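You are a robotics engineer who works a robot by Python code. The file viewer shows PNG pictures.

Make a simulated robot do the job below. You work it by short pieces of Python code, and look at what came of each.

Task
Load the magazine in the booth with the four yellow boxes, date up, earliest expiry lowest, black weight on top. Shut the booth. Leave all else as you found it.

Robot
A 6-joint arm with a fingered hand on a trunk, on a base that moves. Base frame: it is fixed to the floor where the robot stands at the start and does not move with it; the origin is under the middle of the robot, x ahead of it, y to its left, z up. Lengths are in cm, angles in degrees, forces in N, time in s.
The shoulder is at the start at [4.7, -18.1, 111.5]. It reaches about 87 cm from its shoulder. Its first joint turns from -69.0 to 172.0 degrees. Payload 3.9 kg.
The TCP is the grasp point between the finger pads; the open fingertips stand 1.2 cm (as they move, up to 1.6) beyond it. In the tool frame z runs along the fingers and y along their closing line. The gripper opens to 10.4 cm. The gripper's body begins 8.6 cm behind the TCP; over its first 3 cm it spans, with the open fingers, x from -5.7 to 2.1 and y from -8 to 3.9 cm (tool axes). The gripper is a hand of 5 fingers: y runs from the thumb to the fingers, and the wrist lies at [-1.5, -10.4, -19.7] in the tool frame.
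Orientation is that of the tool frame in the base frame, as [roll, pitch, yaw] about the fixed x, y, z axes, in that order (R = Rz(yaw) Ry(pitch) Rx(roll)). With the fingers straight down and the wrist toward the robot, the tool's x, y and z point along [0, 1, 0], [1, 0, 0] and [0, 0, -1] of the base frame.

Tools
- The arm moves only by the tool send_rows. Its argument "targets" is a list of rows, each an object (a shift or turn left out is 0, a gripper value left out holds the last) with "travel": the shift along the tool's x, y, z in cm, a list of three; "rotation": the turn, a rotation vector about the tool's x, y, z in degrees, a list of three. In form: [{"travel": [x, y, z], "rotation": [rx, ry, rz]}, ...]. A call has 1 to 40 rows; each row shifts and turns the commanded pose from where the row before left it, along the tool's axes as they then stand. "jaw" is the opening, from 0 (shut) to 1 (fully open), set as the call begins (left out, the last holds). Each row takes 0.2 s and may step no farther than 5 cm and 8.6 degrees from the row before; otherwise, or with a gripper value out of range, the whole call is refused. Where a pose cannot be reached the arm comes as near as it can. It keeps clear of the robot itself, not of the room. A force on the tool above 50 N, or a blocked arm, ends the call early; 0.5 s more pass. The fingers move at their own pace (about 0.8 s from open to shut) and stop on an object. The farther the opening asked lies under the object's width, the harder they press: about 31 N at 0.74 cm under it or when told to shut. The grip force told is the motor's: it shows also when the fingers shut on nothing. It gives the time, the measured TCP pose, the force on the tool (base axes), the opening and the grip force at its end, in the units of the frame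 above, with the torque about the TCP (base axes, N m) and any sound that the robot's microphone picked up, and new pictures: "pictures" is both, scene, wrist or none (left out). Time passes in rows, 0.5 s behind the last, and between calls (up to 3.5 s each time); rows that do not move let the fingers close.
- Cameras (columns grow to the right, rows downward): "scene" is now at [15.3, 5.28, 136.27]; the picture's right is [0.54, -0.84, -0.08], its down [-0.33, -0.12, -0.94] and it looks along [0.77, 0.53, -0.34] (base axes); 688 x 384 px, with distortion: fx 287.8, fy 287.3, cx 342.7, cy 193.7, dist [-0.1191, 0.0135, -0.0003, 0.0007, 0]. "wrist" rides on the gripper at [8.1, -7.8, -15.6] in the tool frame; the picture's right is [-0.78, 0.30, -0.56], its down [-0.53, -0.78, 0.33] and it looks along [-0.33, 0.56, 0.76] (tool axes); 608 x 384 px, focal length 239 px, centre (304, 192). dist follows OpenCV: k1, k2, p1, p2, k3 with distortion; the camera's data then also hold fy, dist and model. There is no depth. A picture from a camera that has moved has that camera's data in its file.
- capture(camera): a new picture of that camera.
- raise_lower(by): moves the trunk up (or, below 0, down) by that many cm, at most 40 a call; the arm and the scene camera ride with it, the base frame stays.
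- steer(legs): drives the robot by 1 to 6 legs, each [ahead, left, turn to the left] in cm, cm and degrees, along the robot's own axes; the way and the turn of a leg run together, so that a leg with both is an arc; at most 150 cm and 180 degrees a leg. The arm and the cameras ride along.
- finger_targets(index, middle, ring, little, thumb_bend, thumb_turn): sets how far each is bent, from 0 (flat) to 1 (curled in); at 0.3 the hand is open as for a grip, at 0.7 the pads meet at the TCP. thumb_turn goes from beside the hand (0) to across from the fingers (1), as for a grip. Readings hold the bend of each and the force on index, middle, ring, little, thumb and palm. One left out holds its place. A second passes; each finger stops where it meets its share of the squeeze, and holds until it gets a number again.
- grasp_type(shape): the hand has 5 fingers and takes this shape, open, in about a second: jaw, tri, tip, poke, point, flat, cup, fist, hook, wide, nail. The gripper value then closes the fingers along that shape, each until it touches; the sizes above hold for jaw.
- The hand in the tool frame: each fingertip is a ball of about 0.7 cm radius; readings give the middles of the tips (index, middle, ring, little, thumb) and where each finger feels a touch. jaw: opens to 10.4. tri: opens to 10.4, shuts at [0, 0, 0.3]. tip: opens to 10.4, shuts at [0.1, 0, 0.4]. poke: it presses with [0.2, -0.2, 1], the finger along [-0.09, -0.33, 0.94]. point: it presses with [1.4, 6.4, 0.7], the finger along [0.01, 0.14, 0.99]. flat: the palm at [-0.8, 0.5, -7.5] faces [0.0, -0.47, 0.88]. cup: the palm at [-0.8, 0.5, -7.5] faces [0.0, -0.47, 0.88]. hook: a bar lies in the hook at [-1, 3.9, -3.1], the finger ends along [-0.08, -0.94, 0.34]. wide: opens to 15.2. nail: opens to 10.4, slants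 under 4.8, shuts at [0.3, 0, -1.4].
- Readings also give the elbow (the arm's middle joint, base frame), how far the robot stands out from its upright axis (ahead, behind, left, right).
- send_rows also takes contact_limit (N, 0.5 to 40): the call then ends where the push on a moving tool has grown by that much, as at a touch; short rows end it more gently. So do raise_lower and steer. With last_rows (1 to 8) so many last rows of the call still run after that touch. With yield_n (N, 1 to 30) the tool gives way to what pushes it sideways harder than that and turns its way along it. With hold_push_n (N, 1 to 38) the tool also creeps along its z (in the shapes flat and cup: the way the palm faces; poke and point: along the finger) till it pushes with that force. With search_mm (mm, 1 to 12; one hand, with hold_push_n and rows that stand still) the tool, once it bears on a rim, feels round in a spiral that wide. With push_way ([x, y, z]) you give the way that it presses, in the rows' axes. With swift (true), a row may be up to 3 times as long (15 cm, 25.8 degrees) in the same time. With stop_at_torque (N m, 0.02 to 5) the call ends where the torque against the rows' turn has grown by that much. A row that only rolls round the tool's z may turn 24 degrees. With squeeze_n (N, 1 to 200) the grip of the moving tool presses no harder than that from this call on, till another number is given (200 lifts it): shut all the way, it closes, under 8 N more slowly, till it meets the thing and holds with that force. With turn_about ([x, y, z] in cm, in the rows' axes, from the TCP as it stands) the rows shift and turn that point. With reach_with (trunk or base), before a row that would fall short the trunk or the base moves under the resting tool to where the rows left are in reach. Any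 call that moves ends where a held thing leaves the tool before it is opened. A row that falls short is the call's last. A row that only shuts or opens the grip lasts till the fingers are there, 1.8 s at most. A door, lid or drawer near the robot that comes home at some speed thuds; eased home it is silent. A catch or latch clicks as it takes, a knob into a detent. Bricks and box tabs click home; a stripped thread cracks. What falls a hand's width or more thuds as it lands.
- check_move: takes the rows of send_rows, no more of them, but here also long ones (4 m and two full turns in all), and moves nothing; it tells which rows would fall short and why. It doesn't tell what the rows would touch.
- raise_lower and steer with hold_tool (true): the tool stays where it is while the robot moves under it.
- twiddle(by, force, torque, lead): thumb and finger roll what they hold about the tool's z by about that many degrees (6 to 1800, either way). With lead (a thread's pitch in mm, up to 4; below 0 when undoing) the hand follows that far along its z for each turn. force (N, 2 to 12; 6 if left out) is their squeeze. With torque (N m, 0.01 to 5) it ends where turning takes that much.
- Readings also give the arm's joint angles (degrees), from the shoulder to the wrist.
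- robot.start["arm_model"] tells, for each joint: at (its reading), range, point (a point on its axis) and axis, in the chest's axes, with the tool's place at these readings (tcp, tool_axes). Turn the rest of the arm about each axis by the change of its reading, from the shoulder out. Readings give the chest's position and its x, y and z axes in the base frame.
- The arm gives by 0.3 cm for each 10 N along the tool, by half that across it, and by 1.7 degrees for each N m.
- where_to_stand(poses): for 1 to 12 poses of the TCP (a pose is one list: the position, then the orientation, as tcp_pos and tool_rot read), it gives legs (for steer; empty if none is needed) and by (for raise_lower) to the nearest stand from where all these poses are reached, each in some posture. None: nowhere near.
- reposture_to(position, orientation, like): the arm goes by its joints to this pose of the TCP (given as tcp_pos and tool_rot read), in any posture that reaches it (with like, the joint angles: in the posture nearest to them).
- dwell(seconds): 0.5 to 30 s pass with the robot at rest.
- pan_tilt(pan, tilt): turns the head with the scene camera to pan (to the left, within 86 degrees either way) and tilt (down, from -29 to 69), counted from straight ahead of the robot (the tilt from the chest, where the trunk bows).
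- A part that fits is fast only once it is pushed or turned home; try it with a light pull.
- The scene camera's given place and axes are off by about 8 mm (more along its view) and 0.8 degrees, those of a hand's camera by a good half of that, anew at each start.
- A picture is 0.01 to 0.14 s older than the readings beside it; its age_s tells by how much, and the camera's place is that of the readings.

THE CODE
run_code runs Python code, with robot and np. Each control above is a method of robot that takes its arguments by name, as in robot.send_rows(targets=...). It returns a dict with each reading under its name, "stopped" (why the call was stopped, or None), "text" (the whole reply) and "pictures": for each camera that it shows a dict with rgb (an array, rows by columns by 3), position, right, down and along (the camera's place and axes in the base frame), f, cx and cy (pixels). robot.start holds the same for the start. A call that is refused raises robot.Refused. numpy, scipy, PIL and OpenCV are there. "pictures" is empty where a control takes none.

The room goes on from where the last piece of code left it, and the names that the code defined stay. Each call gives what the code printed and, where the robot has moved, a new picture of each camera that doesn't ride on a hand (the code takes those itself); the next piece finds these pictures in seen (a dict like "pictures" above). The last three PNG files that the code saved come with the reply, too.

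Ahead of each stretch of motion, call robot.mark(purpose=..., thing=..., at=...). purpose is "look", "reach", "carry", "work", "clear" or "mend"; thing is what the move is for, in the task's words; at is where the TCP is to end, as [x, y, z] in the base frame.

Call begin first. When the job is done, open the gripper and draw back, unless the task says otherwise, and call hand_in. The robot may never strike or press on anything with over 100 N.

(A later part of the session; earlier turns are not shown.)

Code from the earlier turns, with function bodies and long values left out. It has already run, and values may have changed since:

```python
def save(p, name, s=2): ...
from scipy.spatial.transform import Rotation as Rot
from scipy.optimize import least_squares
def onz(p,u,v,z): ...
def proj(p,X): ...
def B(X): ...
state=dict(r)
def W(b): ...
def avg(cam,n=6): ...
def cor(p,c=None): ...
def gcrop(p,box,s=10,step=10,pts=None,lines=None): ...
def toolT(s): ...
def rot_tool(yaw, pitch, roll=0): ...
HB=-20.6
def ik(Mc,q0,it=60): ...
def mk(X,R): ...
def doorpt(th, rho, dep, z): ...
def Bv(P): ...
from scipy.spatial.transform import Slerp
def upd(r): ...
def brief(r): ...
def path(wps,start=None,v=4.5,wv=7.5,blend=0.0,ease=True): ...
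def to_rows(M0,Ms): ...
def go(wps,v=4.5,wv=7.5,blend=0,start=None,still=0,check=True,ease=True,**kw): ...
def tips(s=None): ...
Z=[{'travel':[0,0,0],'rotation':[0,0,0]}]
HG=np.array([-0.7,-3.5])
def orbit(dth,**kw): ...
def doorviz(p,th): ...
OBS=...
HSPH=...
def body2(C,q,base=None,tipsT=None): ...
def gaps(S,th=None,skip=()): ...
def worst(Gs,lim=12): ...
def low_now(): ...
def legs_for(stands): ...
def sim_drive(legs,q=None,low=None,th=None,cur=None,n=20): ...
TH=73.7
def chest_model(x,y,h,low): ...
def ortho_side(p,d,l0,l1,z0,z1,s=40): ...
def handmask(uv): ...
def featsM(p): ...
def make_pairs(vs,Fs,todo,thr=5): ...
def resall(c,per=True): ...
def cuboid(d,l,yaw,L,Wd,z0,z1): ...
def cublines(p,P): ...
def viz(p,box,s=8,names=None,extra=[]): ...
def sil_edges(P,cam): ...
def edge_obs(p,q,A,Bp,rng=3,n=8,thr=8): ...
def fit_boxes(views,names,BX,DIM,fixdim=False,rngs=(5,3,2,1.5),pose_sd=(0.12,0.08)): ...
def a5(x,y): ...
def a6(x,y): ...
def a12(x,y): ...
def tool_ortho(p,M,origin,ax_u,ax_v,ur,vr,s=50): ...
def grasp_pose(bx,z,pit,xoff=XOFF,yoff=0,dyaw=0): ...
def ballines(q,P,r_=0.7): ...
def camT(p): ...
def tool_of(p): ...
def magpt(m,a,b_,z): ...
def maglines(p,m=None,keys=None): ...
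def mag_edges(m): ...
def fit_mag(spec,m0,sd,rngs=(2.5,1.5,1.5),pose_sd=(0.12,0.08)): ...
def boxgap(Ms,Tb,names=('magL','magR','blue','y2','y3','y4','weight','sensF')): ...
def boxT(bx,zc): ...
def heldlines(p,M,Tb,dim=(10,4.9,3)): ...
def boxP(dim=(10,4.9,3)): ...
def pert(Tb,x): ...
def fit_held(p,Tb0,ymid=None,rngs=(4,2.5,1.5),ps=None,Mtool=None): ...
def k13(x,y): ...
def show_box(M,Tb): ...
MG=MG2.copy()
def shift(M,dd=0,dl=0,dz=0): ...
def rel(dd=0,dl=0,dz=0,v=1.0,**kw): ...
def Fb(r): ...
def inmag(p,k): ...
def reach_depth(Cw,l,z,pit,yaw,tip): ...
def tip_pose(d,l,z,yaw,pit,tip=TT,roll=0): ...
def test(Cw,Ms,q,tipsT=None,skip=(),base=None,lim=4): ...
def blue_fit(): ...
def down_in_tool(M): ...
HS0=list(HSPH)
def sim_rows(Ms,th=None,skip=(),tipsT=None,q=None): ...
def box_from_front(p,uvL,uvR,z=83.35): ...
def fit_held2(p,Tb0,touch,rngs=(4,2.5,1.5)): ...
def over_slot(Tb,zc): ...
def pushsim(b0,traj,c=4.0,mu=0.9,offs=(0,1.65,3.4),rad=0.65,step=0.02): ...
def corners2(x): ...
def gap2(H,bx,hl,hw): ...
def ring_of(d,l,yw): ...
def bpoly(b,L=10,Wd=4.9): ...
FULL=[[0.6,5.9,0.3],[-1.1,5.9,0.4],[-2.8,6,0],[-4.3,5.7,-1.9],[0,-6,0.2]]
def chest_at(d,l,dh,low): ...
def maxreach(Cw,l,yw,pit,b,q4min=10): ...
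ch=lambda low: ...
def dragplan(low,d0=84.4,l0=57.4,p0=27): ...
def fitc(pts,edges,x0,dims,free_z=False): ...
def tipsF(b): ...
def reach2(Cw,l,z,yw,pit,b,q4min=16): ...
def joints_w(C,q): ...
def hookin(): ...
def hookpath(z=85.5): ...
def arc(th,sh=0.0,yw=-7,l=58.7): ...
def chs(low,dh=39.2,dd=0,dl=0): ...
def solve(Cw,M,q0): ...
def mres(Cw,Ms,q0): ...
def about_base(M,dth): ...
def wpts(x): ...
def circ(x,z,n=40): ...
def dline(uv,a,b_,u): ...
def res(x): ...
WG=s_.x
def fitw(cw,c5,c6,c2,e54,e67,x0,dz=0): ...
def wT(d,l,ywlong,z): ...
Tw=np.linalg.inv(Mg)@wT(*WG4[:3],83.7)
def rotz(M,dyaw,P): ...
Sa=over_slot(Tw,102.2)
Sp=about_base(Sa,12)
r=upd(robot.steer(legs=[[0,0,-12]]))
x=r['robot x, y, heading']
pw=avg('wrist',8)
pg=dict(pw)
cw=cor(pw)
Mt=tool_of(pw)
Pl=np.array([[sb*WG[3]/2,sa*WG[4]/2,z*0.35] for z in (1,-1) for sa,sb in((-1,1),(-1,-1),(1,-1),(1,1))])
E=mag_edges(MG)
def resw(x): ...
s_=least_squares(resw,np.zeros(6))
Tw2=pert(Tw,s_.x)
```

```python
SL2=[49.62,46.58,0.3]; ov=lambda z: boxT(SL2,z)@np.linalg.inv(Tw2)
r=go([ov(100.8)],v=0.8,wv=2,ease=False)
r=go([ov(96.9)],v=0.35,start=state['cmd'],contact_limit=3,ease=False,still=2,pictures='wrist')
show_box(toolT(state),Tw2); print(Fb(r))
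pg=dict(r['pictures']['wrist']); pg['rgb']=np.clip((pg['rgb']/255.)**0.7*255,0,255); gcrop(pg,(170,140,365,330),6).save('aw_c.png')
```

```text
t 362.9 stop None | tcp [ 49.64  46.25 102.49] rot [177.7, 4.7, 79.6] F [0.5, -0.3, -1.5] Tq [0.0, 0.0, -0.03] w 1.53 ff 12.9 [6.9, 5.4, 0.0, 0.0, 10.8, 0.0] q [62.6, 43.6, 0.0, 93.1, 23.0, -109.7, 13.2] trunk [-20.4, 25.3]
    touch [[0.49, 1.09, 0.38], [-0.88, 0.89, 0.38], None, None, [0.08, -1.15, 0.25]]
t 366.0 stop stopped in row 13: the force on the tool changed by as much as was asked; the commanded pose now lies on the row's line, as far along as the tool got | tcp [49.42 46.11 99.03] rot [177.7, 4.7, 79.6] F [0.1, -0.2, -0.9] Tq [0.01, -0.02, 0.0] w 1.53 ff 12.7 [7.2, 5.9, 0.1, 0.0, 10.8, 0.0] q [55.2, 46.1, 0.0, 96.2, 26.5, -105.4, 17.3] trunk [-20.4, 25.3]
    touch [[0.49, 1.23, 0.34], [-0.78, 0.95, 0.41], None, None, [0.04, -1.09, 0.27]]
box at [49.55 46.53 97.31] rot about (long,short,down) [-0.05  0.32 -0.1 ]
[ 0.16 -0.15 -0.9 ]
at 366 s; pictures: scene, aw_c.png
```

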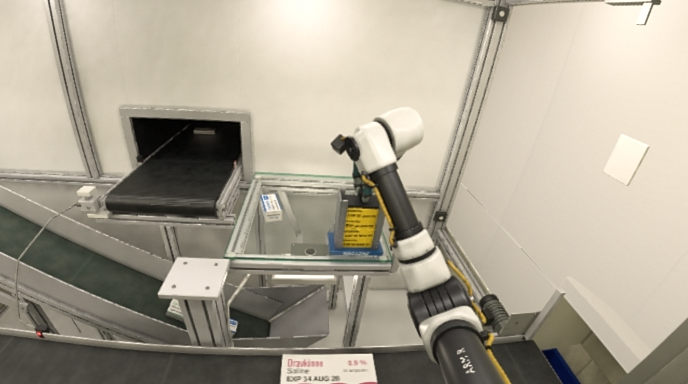

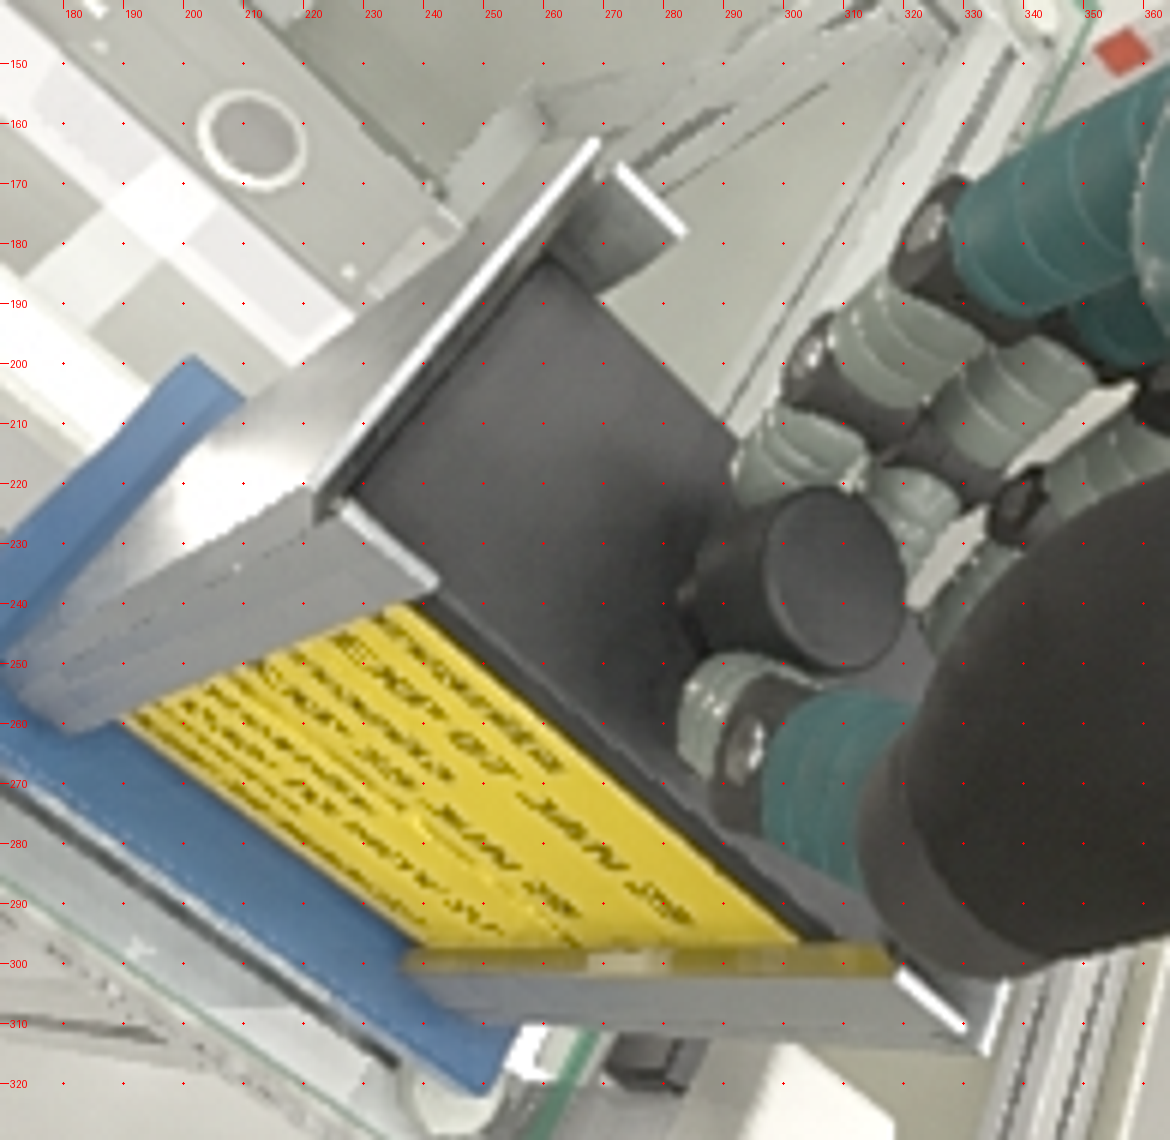

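```python
Mc=toolT(state); U0=shift(Mc,0,0,104.5-Mc[2,3])
robot.mark(purpose='clear',thing='black weight',at=[float(x) for x in U0[:3,3]])
r=upd(robot.send_rows(targets=Z*3,jaw=0.38,squeeze_n=200)); brief(r)
r=go([U0],v=1.0,contact_limit=5,ease=False)
pw=avg('wrist',8); ps=avg('scene',8); save(pw,'ax_w.png',2); gcrop(ps,(310,160,420,270),9,step=0).save('ax_s.png')
```

```text
t 367.6 stop None | tcp [49.43 46.09 99.01] rot [177.7, 4.7, 79.6] F [0.6, 0.0, 0.4] Tq [0.01, 0.05, -0.03] w 4.01 ff 0.0 [0.0, 0.0, 0.0, 0.0, 0.0, 0.1] q [55.2, 46.2, 0.0, 96.2, 26.5, -105.4, 17.4] trunk [-20.4, 25.3]
    mean force [0.22, -0.04, 0.0]
t 370.4 stop None | tcp [ 49.51  46.31 104.58] rot [177.7, 4.7, 79.6] F [-0.4, 0.4, 0.9] Tq [0.03, 0.01, 0.01] w 3.96 ff 0.1 [0.1, 0.1, 0.0, 0.1, 0.0, 0.0] q [67.0, 41.8, 0.0, 91.3, 20.5, -112.1, 10.7] trunk [-20.4, 25.3]
at 370 s; pictures: scene, ax_w.png, ax_s.png
```

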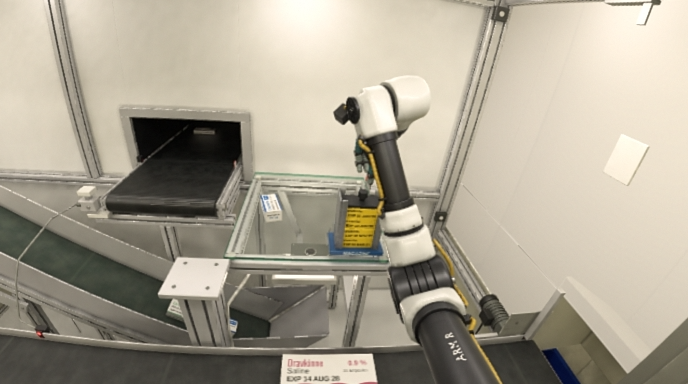

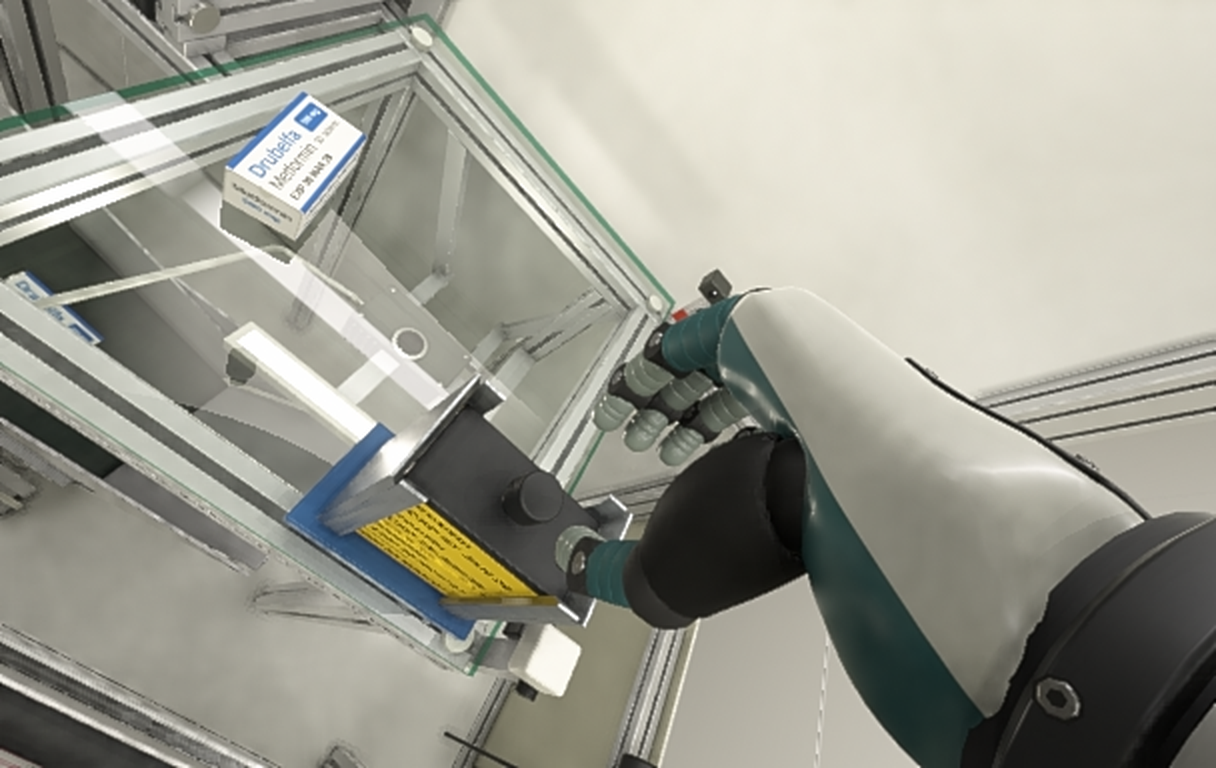

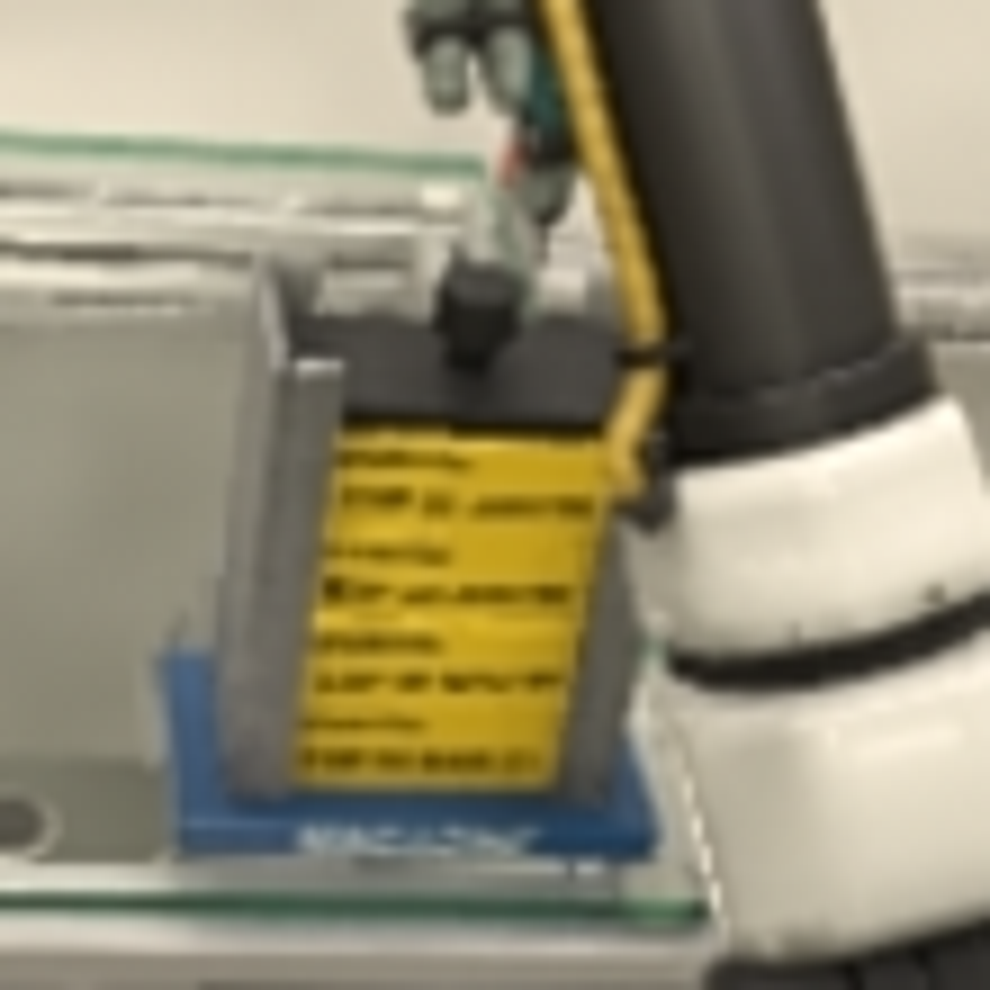

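```python
HSPH[:]=HS0
IXT=np.array([0.6,5.9,0.35])
def push_pose(th,psi,pit,z,rho=104.5,gap=0.0):
    R=rot_tool(HB+th+psi,pit); return mk(doorpt(th,rho,-0.8-0.75-gap,z)-R@IXT,R)
def orb(P,dth):
    t=np.radians(dth); v=np.array(P[:2])-HG; return [HG[0]+v[0]*np.cos(t)-v[1]*np.sin(t),HG[1]+v[0]*np.sin(t)+v[1]*np.cos(t),P[2]+dth]
def Cat(P,low): X=W([P[0],P[1],0]); return chest_model(X[0],X[1],HB+P[2],low),(X[0],X[1])
def qscore(q): return min(q[1]+15,75-q[1],q[3]-20,132-q[3],108+q[5],-q[5]-25,(120-abs(q[4]))/2,(140-abs(q[6]))/2,q[0]+40)
import itertools,time as _t
t0_=_t.time(); out=[]
for d0,l0,h0,thm,psi0,z in itertools.product((-152,-162,-172),(42,52,62),(5,15,25),(32,42),(-65,-50),(95,)):
    P0=[d0,l0,h0]; C0,b0=Cat(P0,2)
    q,e=ik(np.linalg.inv(C0)@push_pose(TH,psi0,45,z),[30,45,0,100,20,-70,0.],40)
    if e>0.1: continue
    sc=qscore(q); G=gaps(body2(C0,q,b0,FULL),None); 
    if sc<0 or G['tables'][0]<6: continue
    q0_=q.copy(); P1=orb(P0,thm-TH); C1,b1=Cat(P1,2); ok=True
    for f in np.linspace(0,1,6):
        q,e=ik(np.linalg.inv(C1)@push_pose(thm*(1-f),psi0+(-15-psi0)*f,45,z),q,40); sc=min(sc,qscore(q))
        if e>0.1: ok=False; break
    if ok: out.append((round(sc,1),P0,thm,psi0,z,np.round(P1),np.round(q0_),np.round(q),G['tables'][0]))
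out.sort(key=lambda o:-o[0]); print(len(out),round(_t.time()-t0_))
for o in out[:14]: print(o)
```

```text
0 2
at 370 s; pictures: none, as the robot has not moved
```

```python
for P0 in ([-152,52,5],[-162,52,5],[-162,42,-5],[-170,45,-10],[-160,60,-15],[-170,30,0]):
  for psi0 in (-80,-65,-50):
    C0,b0=Cat(P0,2); q,e=ik(np.linalg.inv(C0)@push_pose(TH,psi0,45,95),[30,45,0,100,20,-70,0.],80)
    G=gaps(body2(C0,q,b0,FULL),TH); print(P0,psi0,np.round(q),round(e,1),round(qscore(q)),G['tables'],G['door'])
```

```text
[-152, 52, 5] -80 [-19.  48.   0. 144. -30. -52.  70.] 0.2 -12 (19.9, 'upper') (-0.1, 'finger')
[-152, 52, 5] -65 [-17.  46.   0. 141. -23. -41.  61.] 4.6 -9 (20.0, 'upper') (-1.2, 'finger')
[-152, 52, 5] -50 [-19.  67.   0. 129. -37. -24.  92.] 8.1 -1 (23.1, 'base') (-1.2, 'finger')
[-162, 52, 5] -80 [ 10.  20.   0. 131. -10. -53.  28.] 0.0 1 (19.6, 'base') (-0.2, 'finger')
[-162, 52, 5] -65 [ -2.  52.   0. 126.  -1. -31.  53.] 0.0 6 (17.3, 'upper') (-0.1, 'tip')
[-162, 52, 5] -50 [ -7.  69.   0. 112. -15.  -2.  80.] 0.5 -23 (19.6, 'base') (-0.4, 'tip')
[-162, 42, -5] -80 [ 21. -23.   0. 127. -16. -52. -26.] 8.9 -8 (10.0, 'base') (5.5, 'finger')
[-162, 42, -5] -65 [ 22. -15.   0. 129.   9. -62. -21.] 0.0 0 (10.0, 'base') (-0.1, 'tip')
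[-162, 42, -5] -50 [ 24.   7.   0. 126.  36. -61. -16.] 0.0 6 (10.0, 'base') (-0.1, 'tip')
[-170, 45, -10] -80 [ 33. -23.   0. 105. -15. -46. -14.] 3.6 -8 (11.1, 'base') (2.6, 'finger')
[-170, 45, -10] -65 [ 35. -13.   0. 108.  13. -55. -21.] 0.0 2 (11.1, 'base') (-0.1, 'tip')
[-170, 45, -10] -50 [ 39.   1.   0. 104.  41. -60. -27.] 0.0 16 (11.1, 'base') (-0.1, 'tip')
[-160, 60, -15] -80 [ 26.   0.   0. 122.  11. -56.  -7.] 0.0 10 (27.8, 'base') (-0.2, 'finger')
[-160, 60, -15] -65 [ 26.  19.   0. 119.  39. -52. -10.] 0.0 13 (26.4, 'upper') (-0.1, 'tip')
[-160, 60, -15] -50 [ 31.  31.   0. 109.  71. -52. -27.] 0.0 23 (22.7, 'upper') (-0.1, 'tip')
[-170, 30, 0] -80 [ 29. -23.   0. 105. -40. -37.  -9.] 16.1 -8 (-3.7, 'base') (11.3, 'hand')
[-170, 30, 0] -65 [ 30. -23.   0. 111.  -9. -50. -23.] 6.6 -8 (-3.7, 'base') (5.0, 'tip')
[-170, 30, 0] -50 [ 33. -15.   0. 112.  17. -60. -26.] 0.0 0 (-3.7, 'base') (-0.1, 'tip')
at 370 s; pictures: none, as the robot has not moved
```

```python
def baseT(P): X=W([P[0],P[1],0]); return mk(np.array([X[0],X[1],0.]),Rot.from_euler('z',HB+P[2],degrees=True).as_matrix())
def base_for(th,h,tipb,rho=104.3):
    """base stand with heading h that puts the fingertip (tipb in base axes) on the door at angle th"""
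    Xc=doorpt(th,rho,-1.55,0); R=Rot.from_euler('z',HB+h,degrees=True).as_matrix(); b=Xc-R@np.r_[tipb[:2],0]; c=B(b); return [c[0],c[1],h]
low=low_now(); xb,yb,hb=state['robot x, y, heading']; qn=np.array(state['joint angles'])
for P0,psi,pit,z in (([-162,58,-12],-55,42,100),([-163,56,-10],-55,42,100),([-162,62,-15],-55,42,100),([-166,58,-12],-55,42,100)):
    C0,b0=Cat(P0,low); Mp=push_pose(TH,psi,pit,z,104.3); Mtr=push_pose(TH,psi,pit,z+2,117,4)
    qp,e=ik(np.linalg.inv(C0)@Mp,[30,20,0,110,40,-60,-10.],80); qt,e2=ik(np.linalg.inv(C0)@Mtr,qp,80)
    G=gaps(body2(C0,qp,b0,FULL),TH); G2=gaps(body2(C0,qt,b0,FULL),TH)
    tipb=(np.linalg.inv(baseT(P0))@Mp@np.r_[IXT,1])[:3]
    print(P0,'push',np.round(qp),round(e,2),G['tables'],G['door'],'| travel',np.round(qt),round(e2,2),G2['tables'],G2['door'],'tip',np.round(tipb,1),'end',np.round(base_for(7,P0[2]-16,tipb),1))
```

```text
[-162, 58, -12] push [ 36.  28.   0. 115.  54. -60. -10.] 0.0 (24.6, 'upper') (-0.1, 'tip') | travel [  3.  83.   0. 113. -67.  11. 147.] 2.87 (22.2, 'upper') (8.2, 'tip') tip [ 66.5 -19.7 100. ] end [-63.7 148.5 -28. ]
[-163, 56, -10] push [ 36.  27.   0. 117.  50. -60.  -8.] 0.0 (23.2, 'base') (-0.1, 'tip') | travel [ -1.  76.   0. 136.  26. -20.  47.] 2.96 (18.2, 'upper') (8.1, 'tip') tip [ 66.4 -19.8 100. ] end [-65.3 146.8 -26. ]
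[-162, 62, -15] push [ 41.  28.   0. 108.  60. -60. -17.] 0.0 (26.3, 'upper') (-0.1, 'tip') | travel [  2.  81.   0. 112. -42.  14. 119.] 0.35 (20.5, 'upper') (9.7, 'tip') tip [ 68.5 -20.  100. ] end [-62.6 152.3 -31. ]
[-166, 58, -12] push [ 43.  22.   0. 107.  52. -62. -16.] 0.0 (24.6, 'base') (-0.1, 'tip') | travel [ 14.  64.   0. 132.  55. -32.  16.] 0.0 (12.5, 'upper') (10.1, 'tip') tip [ 70.4 -18.8 100. ] end [-67.6 149.6 -28. ]
at 370 s; pictures: none, as the robot has not moved
```

```python
P0=[-163,56,-10]; C0,b0=Cat(P0,low); Mp=push_pose(TH,-55,42,103,104.3)
qp,e=ik(np.linalg.inv(C0)@Mp,[30,20,0,110,40,-60,-10.],80); Mrel=np.linalg.inv(baseT(P0))@Mp; tipb=(Mrel@np.r_[IXT,1])[:3]; print(np.round(qp),np.round(tipb,1))
Pn=list(B([xb,yb,0])[:2])+[hb-HB]; Mnow=baseT(Pn)@Mrel; print('pose now',np.round(Bv(Mnow[:3,3]),1))
Mc=toolT(state); Rm=Slerp([0,1],Rot.from_matrix([Mc[:3,:3],Mnow[:3,:3]]))
E1=mk(W([44,53,106]),Rm(0.25).as_matrix())
M0,Ms=path([E1,Mnow],None,4.0,7.5,2.0,True); qs,es,Gs=sim_rows(Ms,TH,('weight',),FULL); print(len(Ms),round(max(es),2),worst(Gs,8)); print(np.round(qs[::2]))
print(robot.check_move(targets=to_rows(M0,Ms))['text'][:100])
def tip_stand(th,rho,gap,h):
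    Xc=doorpt(th,rho,-1.55-gap,0); R=Rot.from_euler('z',HB+h,degrees=True).as_matrix(); c=B(Xc-R@np.r_[tipb[:2],0]); return [c[0],c[1],h]
Spre=tip_stand(TH,114,4,-10); print(np.round(Spre,1))
stands=[(-100,68,24),(-178,66,16),tuple(Spre)]
legs=legs_for(stands); Gs=sim_drive(legs,qs[-1],low,TH); print(np.round(legs,1),worst(Gs,15))
```

```text
[ 39.  28.   0. 117.  50. -64.  -6.] [ 66.4 -19.8 103. ]
pose now [[38.2 75.3 99.3]]
11 0.01 {'magL': (5.1, 'tip', 0), 'magR': (6.8, 'tip', 0)}
[[  65.   43.    0.   95.   25. -111.   13.]
 [  57.   48.    0.  111.   40. -105.   22.]
 [  48.   50.    0.  118.   46.  -91.   24.]
 [  42.   45.    0.  121.   46.  -78.   19.]
 [  39.   36.    0.  120.   47.  -69.    7.]
 [  38.   30.    0.  118.   51.  -63.   -5.]]
every row is in reach
fingertips at the last pose, as now bent (base frame): [[144.5, 33.5, 100.6], 
[-173.4   54.9  -10. ]
[[-58.7  47.3 -12.2]
 [-74.   24.8  -8. ]
 [  4.  -11.4 -26. ]] {'floor rail': (5.1, 'base', 0), 'conveyor': (13.7, 'upper', 0), 'belt box': (14.8, 'upper', 0), 'top': (11.2, 'head', 0), 'plate': (13.9, 'tip', 0), 'door': (3.3, 'upper', 28)}
at 370 s; pictures: scene
```

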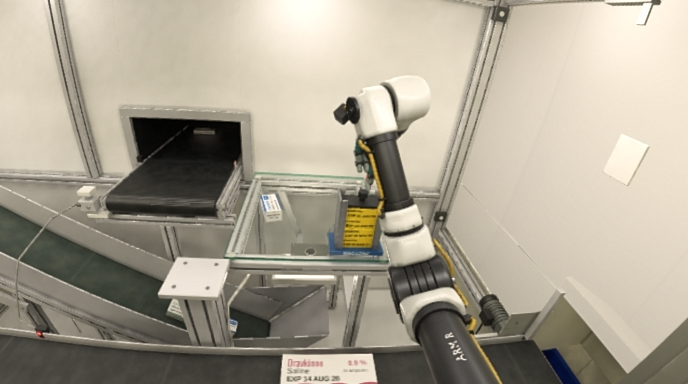

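```python
qd=qs[-1]
for stands in ([(-100,77,27),(-178,73,17),tuple(Spre)],[(-100,77,27),(-176,70,20),tuple(Spre)],[(-105,76,28),(-177,67,22),tuple(Spre)]):
    legs=legs_for(stands); Gs=sim_drive(legs,qd,low,TH); print(np.round(legs,1).tolist(),worst(Gs[3:],15)); print([G['door'][0] for G in Gs[20::3]])
OBS['weight']=([46.5,41,96],[53,52,100.2])
M0,Ms=path([E1,Mnow],None,4.0,7.5,2.0,True); qs,es,Gs=sim_rows(Ms,TH,(),FULL); print(worst(Gs,8))
```

```text
[[-52.6, 56.5, -9.2], [-73.9, 25.6, -10.0], [3.5, -18.5, -27.0]] {'door': (5.6, 'finger', 51)}
[16.5, 17.0, 15.0, 12.1, 16.4, 19.8, 24.6, 24.6, 19.9, 14.6, 9.0, 5.8, 6.5, 10.6]
[[-52.6, 56.5, -9.2], [-72.5, 23.9, -7.0], [1.3, -15.5, -30.0]] {'door': (4.9, 'finger', 50)}
[16.4, 16.7, 15.4, 11.8, 15.1, 19.5, 22.8, 22.2, 18.6, 13.6, 8.4, 4.9, 6.0, 10.6]
[[-56.9, 58.7, -8.2], [-69.1, 22.3, -6.0], [2.3, -12.6, -32.0]] {'door': (4.9, 'finger', 51)}
[15.8, 16.9, 13.9, 11.3, 15.3, 19.0, 22.4, 21.9, 18.4, 13.4, 8.3, 5.0, 6.1, 10.6]
{'magL': (5.1, 'tip', 0), 'magR': (6.8, 'tip', 0), 'weight': (4.1, 'tip', 0)}
at 370 s; pictures: none, as the robot has not moved
```

```python
stands=[(-100,77,27),(-178,73,17)]
robot.mark(purpose='clear',thing='magazine in the booth',at=[float(x) for x in Mnow[:3,3]])
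r=go([E1,Mnow],v=4.0,blend=2.0,jaw=1.0)
Gs=sim_drive(legs_for(stands),None,None,TH); w_=worst(Gs[3:],12); print(w_)
assert all(v[0]>8 for v in w_.values())
ps_in=avg('scene',6); save(ps_in,'ay_s.png',2)
robot.mark(purpose='reach',thing='booth door',at=[float(x) for x in Mp[:3,3]])
r=upd(robot.steer(legs=legs_for(stands))); brief(r)
x=r['robot x, y, heading']; print('base',np.round(B([x[0],x[1],0])[:2],1),x[2]-HB)
ps=avg('scene',6)
gcrop(ps,(0,0,688,384),2,step=0,lines=doorviz(ps,TH)).save('az_s.png')
```

```text
t 373.1 stop None | tcp [38.14 75.1  99.2 ] rot [138.1, 0.0, 134.1] F [-0.2, 1.1, -0.8] Tq [-0.01, 0.01, 0.01] w 9.69 ff 0.1 [0.1, 0.0, 0.1, 0.0, 0.0, 0.1] q [37.8, 29.5, 0.0, 118.8, 50.7, -62.8, -4.3] trunk [-20.4, 25.3]
{}
t 384.3 stop None | tcp [-111.54   69.66   99.2 ] rot [138.1, 0.1, 114.9] F [-0.8, -0.4, 0.0] Tq [-0.02, 0.03, 0.02] w 9.69 ff 0.0 [0.0, 0.0, 0.0, 0.1, 0.0, 0.1] q [37.9, 29.5, 0.0, 118.8, 50.7, -62.9, -4.2] trunk [-20.4, 25.3]
base [-177.6   73.3] 17.3
at 387 s; pictures: scene, ay_s.png, az_s.png
```

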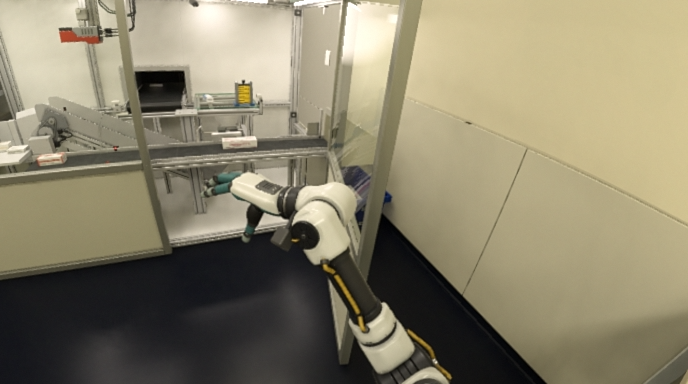

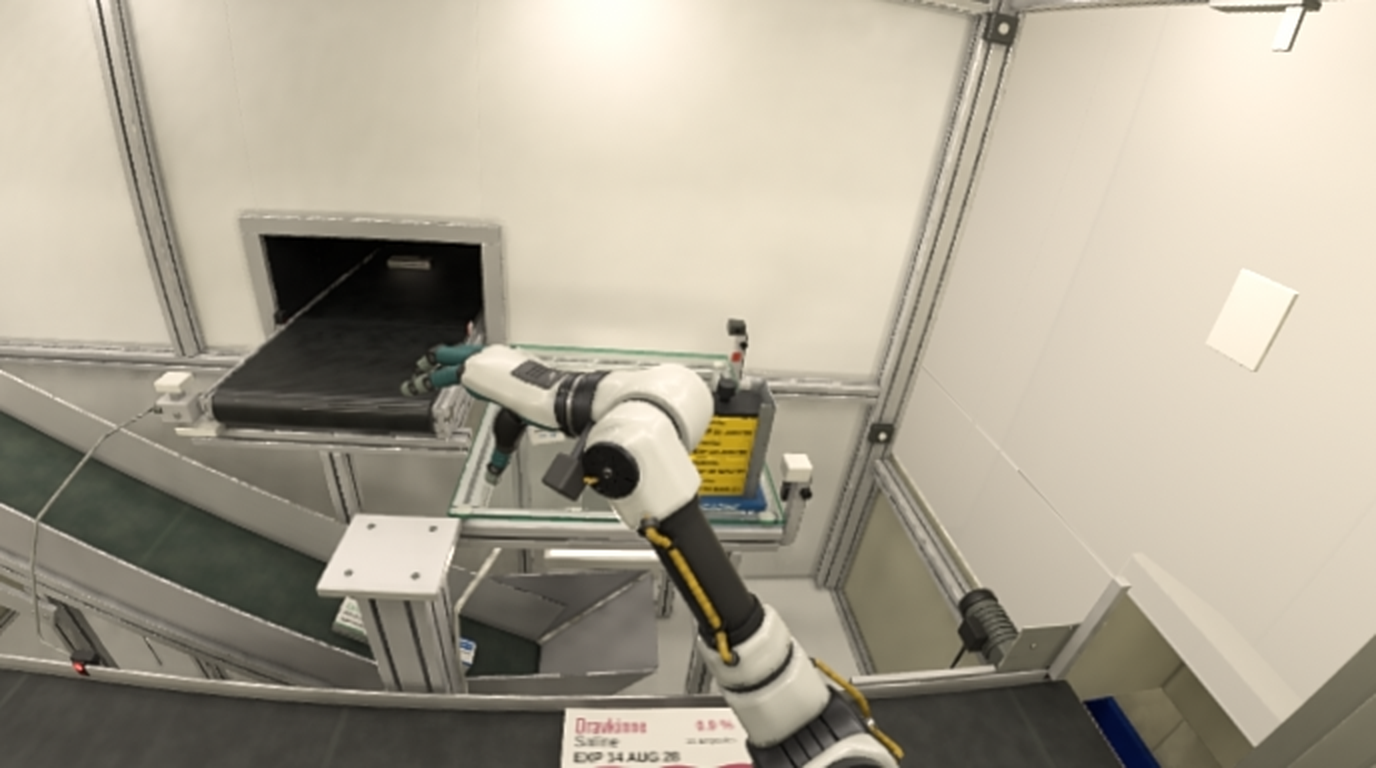

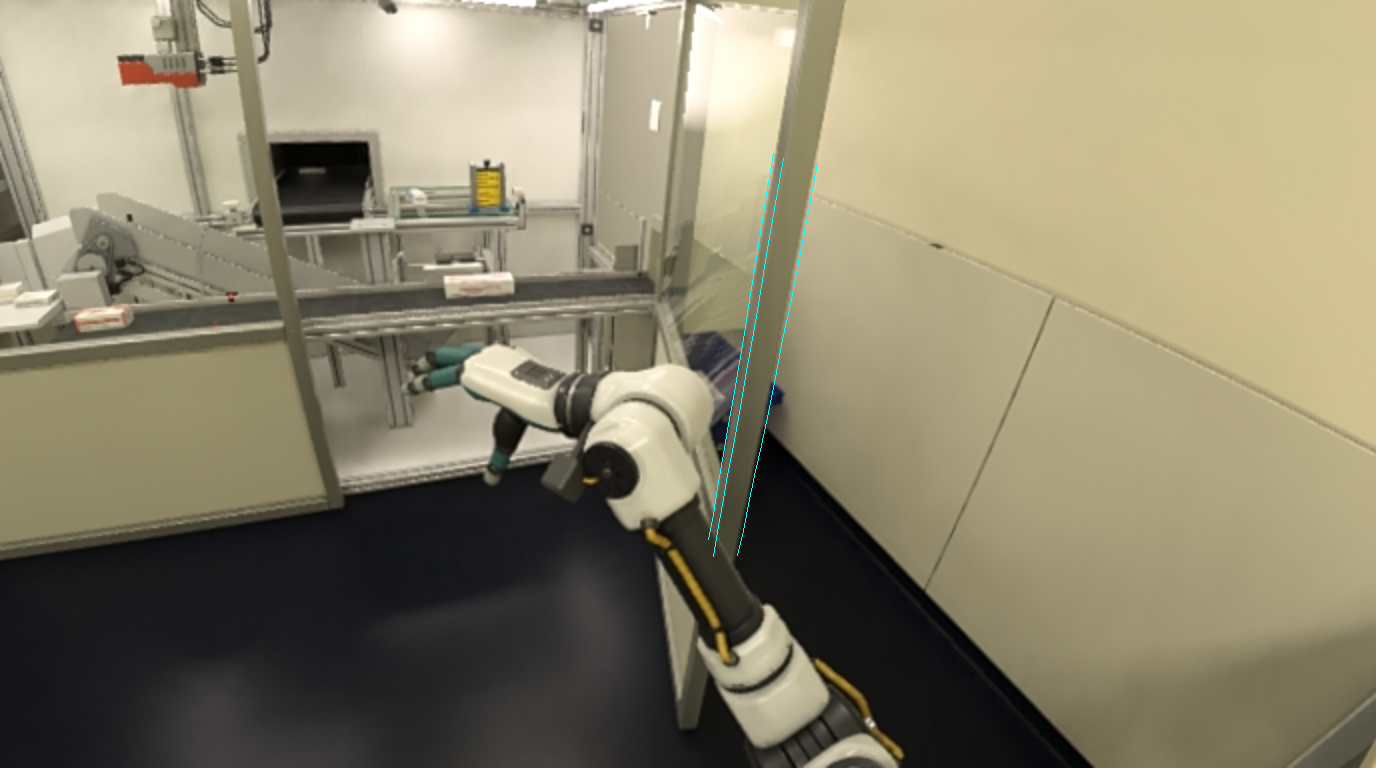

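```python
pw=avg('wrist',3); save(pw,'ba_w.png',1)
x=r['robot x, y, heading']; Pn=list(B([x[0],x[1],0])[:2])+[x[2]-HB]
tipb=(np.linalg.inv(baseT(Pn))@toolT(state)@np.r_[state['fingertips'][0],1])[:3]; print(np.round(tipb,2))
Spre=tip_stand(TH,114,3.5,-10)
legs=legs_for([tuple(Spre)]); Gs=sim_drive(legs,None,None,TH); w_=worst(Gs,15); print(np.round(legs,1),w_)
assert all(v[0]>4.5 for v in w_.values())
r=upd(robot.steer(legs=legs)); brief(r)
x=r['robot x, y, heading']; print('base',np.round(B([x[0],x[1],0])[:2],1),x[2]-HB)
def doorc(X,th): v=B(X)[:2]-HG; t=np.radians(th); return np.array([-v[0]*np.sin(t)+v[1]*np.cos(t),v[0]*np.cos(t)+v[1]*np.sin(t)+HG[0]])
print('tips rho,dep',[np.round(doorc(t_,TH),1) for t_ in tips()])
ps=avg('scene',6); pw=avg('wrist',6)
def dviz(p,th,z0=80,z1=120): return [proj(cor(p),[doorpt(th,rho,dep,z) for z in np.linspace(z0,z1,10)]) for rho,dep in [(106.7,-0.8),(106.7,3.6),(102.5,-0.8)]]
gcrop(ps,(100,0,500,384),3,step=0,lines=dviz(ps,TH)).save('bb_s.png'); gcrop(pw,(0,0,608,384),2,step=0,lines=dviz(pw,TH,85,108)).save('bb_w.png')
```

```text
[ 65.67 -20.43 102.85]
[[  4.1 -18.  -27.3]] {'door': (4.4, 'tip', 16)}
Traceback (most recent call last):
  File "code182", line 6, in <module>
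    assert all(v[0]>4.5 for v in w_.values())
           ~~~^^^^^^^^^^^^^^^^^^^^^^^^^^^^^^^
AssertionError
at 390 s; pictures: ba_w.png
```

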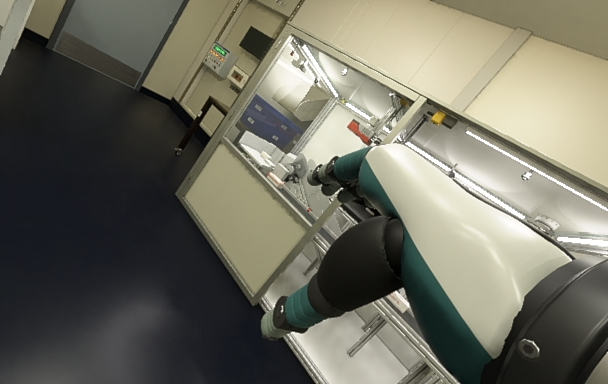

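```python
Spre=tip_stand(TH,116.5,3.5,-10)
legs=legs_for([tuple(Spre)]); Gs=sim_drive(legs,None,None,TH); w_=worst(Gs,15); print(np.round(legs,1),w_)
assert all(v[0]>5 for v in w_.values())
r=upd(robot.steer(legs=legs)); brief(r)
x=r['robot x, y, heading']; print('base',np.round(B([x[0],x[1],0])[:2],1),x[2]-HB)
def doorc(X,th): v=B(X)[:2]-HG; t=np.radians(th); return np.array([-v[0]*np.sin(t)+v[1]*np.cos(t),v[0]*np.cos(t)+v[1]*np.sin(t)+HG[0]])
print('tips rho,dep',[np.round(doorc(t_,TH),1) for t_ in tips()])
ps=avg('scene',6); pw=avg('wrist',6)
def dviz(p,th,z0=80,z1=120): return [proj(cor(p),[doorpt(th,rho,dep,z) for z in np.linspace(z0,z1,10)]) for rho,dep in [(106.7,-0.8),(106.7,3.6),(102.5,-0.8)]]
gcrop(ps,(100,0,500,384),3,step=0,lines=dviz(ps,TH)).save('bb_s.png'); gcrop(pw,(0,0,608,384),2,step=0,lines=dviz(pw,TH,85,108)).save('bb_w.png')
```

```text
[[  1.7 -17.1 -27.3]] {'door': (6.6, 'tip', 15)}
t 393.9 stop None | tcp [-118.2    22.3    99.03] rot [138.1, -0.1, 87.2] F [-0.7, -1.0, 0.1] Tq [0.04, 0.01, 0.03] w 9.69 ff 0.0 [0.0, 0.0, 0.0, 0.1, 0.0, 0.0] q [37.9, 29.6, 0.0, 118.7, 50.8, -62.8, -4.2] trunk [-20.4, 25.3]
base [-175.5   56.5] -10.399999999999999
tips rho,dep [array([116.6,  -5.8]), array([115.6,  -7.3]), array([114.7,  -8.6]), array([115.1, -10.8]), array([123.6, -11.4])]
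at 399 s; pictures: scene, bb_s.png, bb_w.png
```

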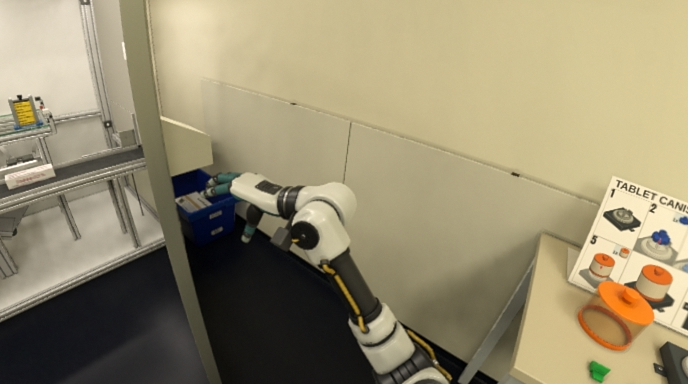

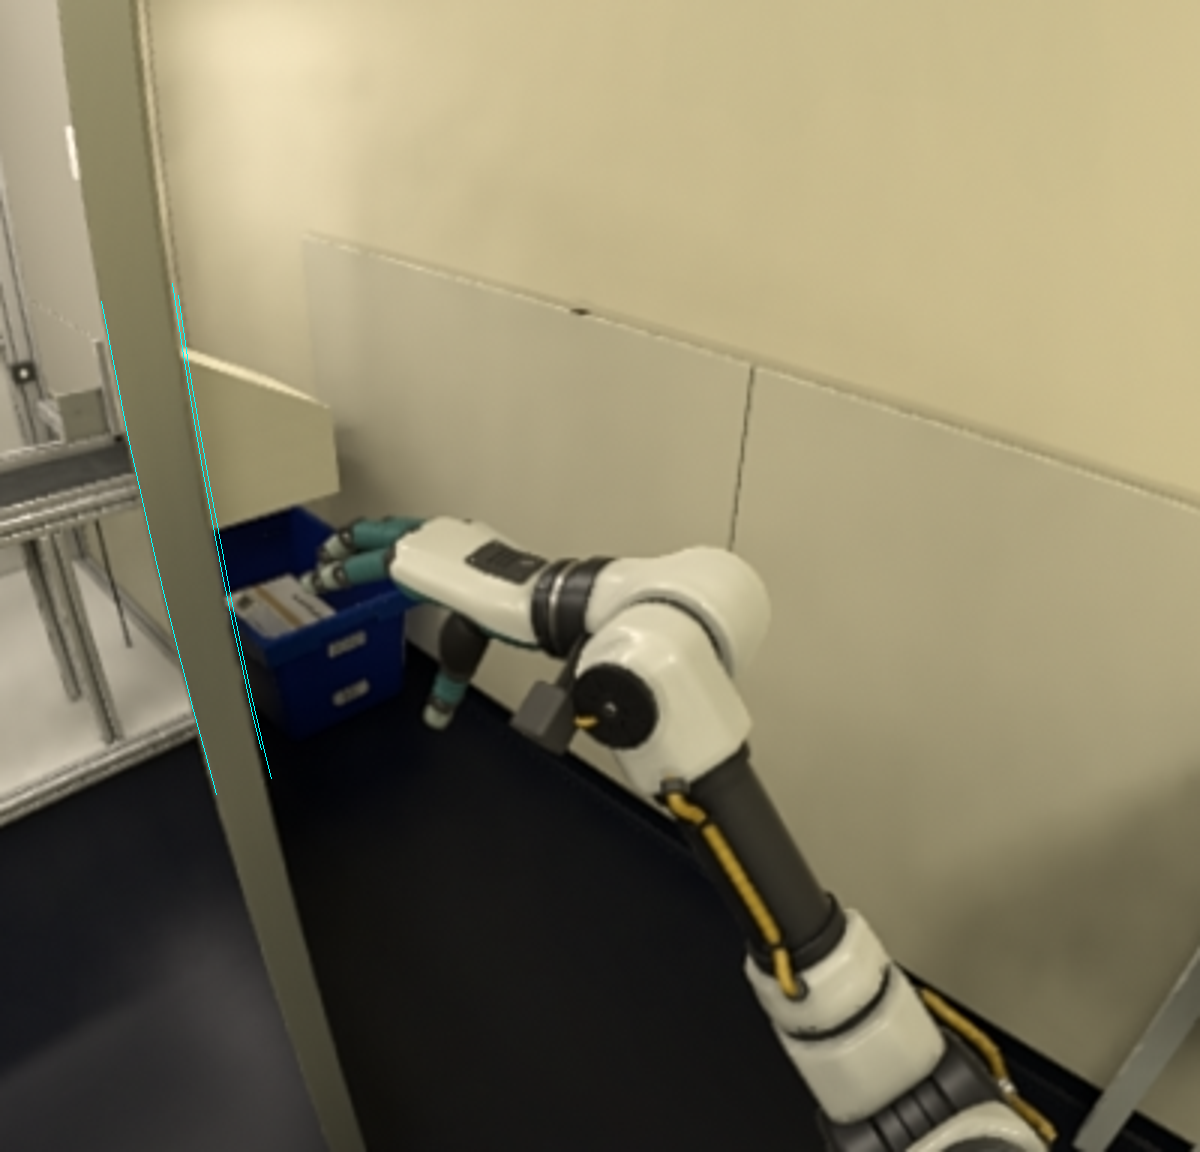

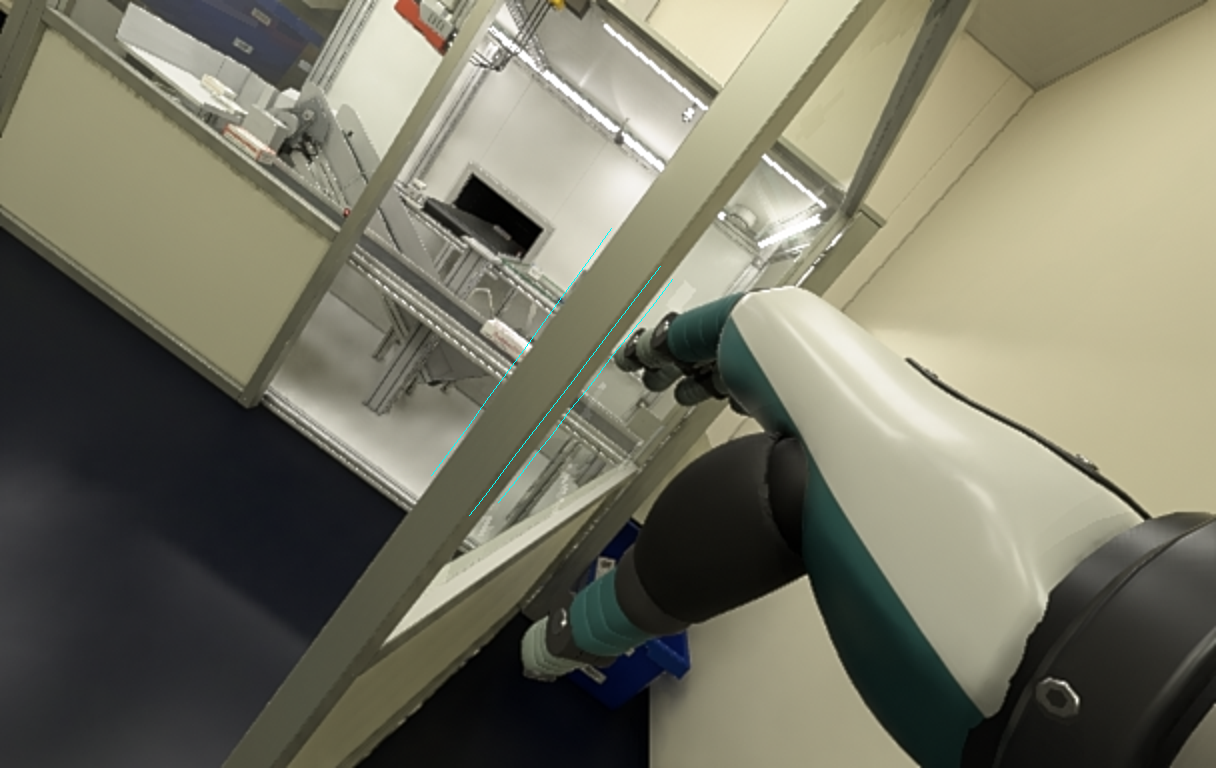

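```python
def plan(ths,hs,first=None):
    st=([first] if first else [])+[tuple(tip_stand(t_,104.0,0,h_)) for t_,h_ in zip(ths,hs)]
    legs=legs_for(st)
    # check the fingertip's radius and the clearances along the way
    x,y,h=state['robot x, y, heading']; q=np.array(state['joint angles']); low=low_now(); rhos=[]; Gs=[]
    for a,l,t in legs:
        for k in range(8):
            hm=np.radians(h+t/16); x+=(a*np.cos(hm)-l*np.sin(hm))/8; y+=(a*np.sin(hm)+l*np.cos(hm))/8; h+=t/8
            X=np.array([x,y,0])+Rot.from_euler('z',h,degrees=True).as_matrix()@tipb; v=B(X)[:2]-HG; rho=np.hypot(*v); th=np.degrees(np.arctan2(-v[0],v[1]))-np.degrees(0.85/rho)
            rhos.append(rho); S=[s for s in body2(chest_model(x,y,h,low),q,(x,y)) if s[0] not in('tip','finger')]; Gs.append(gaps(S,min(th,TH)))
    print('legs',np.round(legs,1).tolist()); print('rho',np.round(rhos[::2],1)); print(worst(Gs,12)); return legs
x=state['robot x, y, heading']; Pn=list(B([x[0],x[1],0])[:2])+[x[2]-HB]
tipb=(np.linalg.inv(baseT(Pn))@toolT(state)@np.r_[state['fingertips'][0],1])[:3]
legs=plan([63,52,41],[-11.5,-13,-14.5],tuple(tip_stand(TH,104.0,2.0,-10.4)))
r=upd(robot.steer(legs=legs[:1],contact_limit=10)); brief(r)
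print('tips rho,dep',[np.round(doorc(t_,TH),1) for t_ in tips()])
pw=avg('wrist',3); gcrop(pw,(200,80,460,300),4,step=0,lines=dviz(pw,TH,95,110)).save('bc_w.png')
```

```text
legs [[12.8, 1.0, 0.0], [4.0, 22.3, -1.1], [7.3, 20.5, -1.5], [10.3, 19.1, -1.5]]
rho [115.2 112.  108.8 105.6 103.8 103.6 103.5 103.8 103.8 103.6 103.6 103.8
 103.8 103.6 103.6 103.8]
{'door': (3.9, 'hand', 8)}
t 404.3 stop None | tcp [-105.52   21.09   99.16] rot [138.1, -0.1, 87.2] F [0.3, -0.5, -1.1] Tq [-0.03, 0.01, -0.01] w 9.69 ff 0.1 [0.0, 0.0, 0.0, 0.0, 0.0, 0.1] q [37.8, 29.6, 0.0, 118.8, 50.7, -62.8, -4.1] trunk [-20.4, 25.3]
tips rho,dep [array([104.1,  -3.4]), array([103.1,  -4.9]), array([102.2,  -6.2]), array([102.6,  -8.4]), array([111.1,  -9. ])]
at 406 s; pictures: scene, bc_w.png
```

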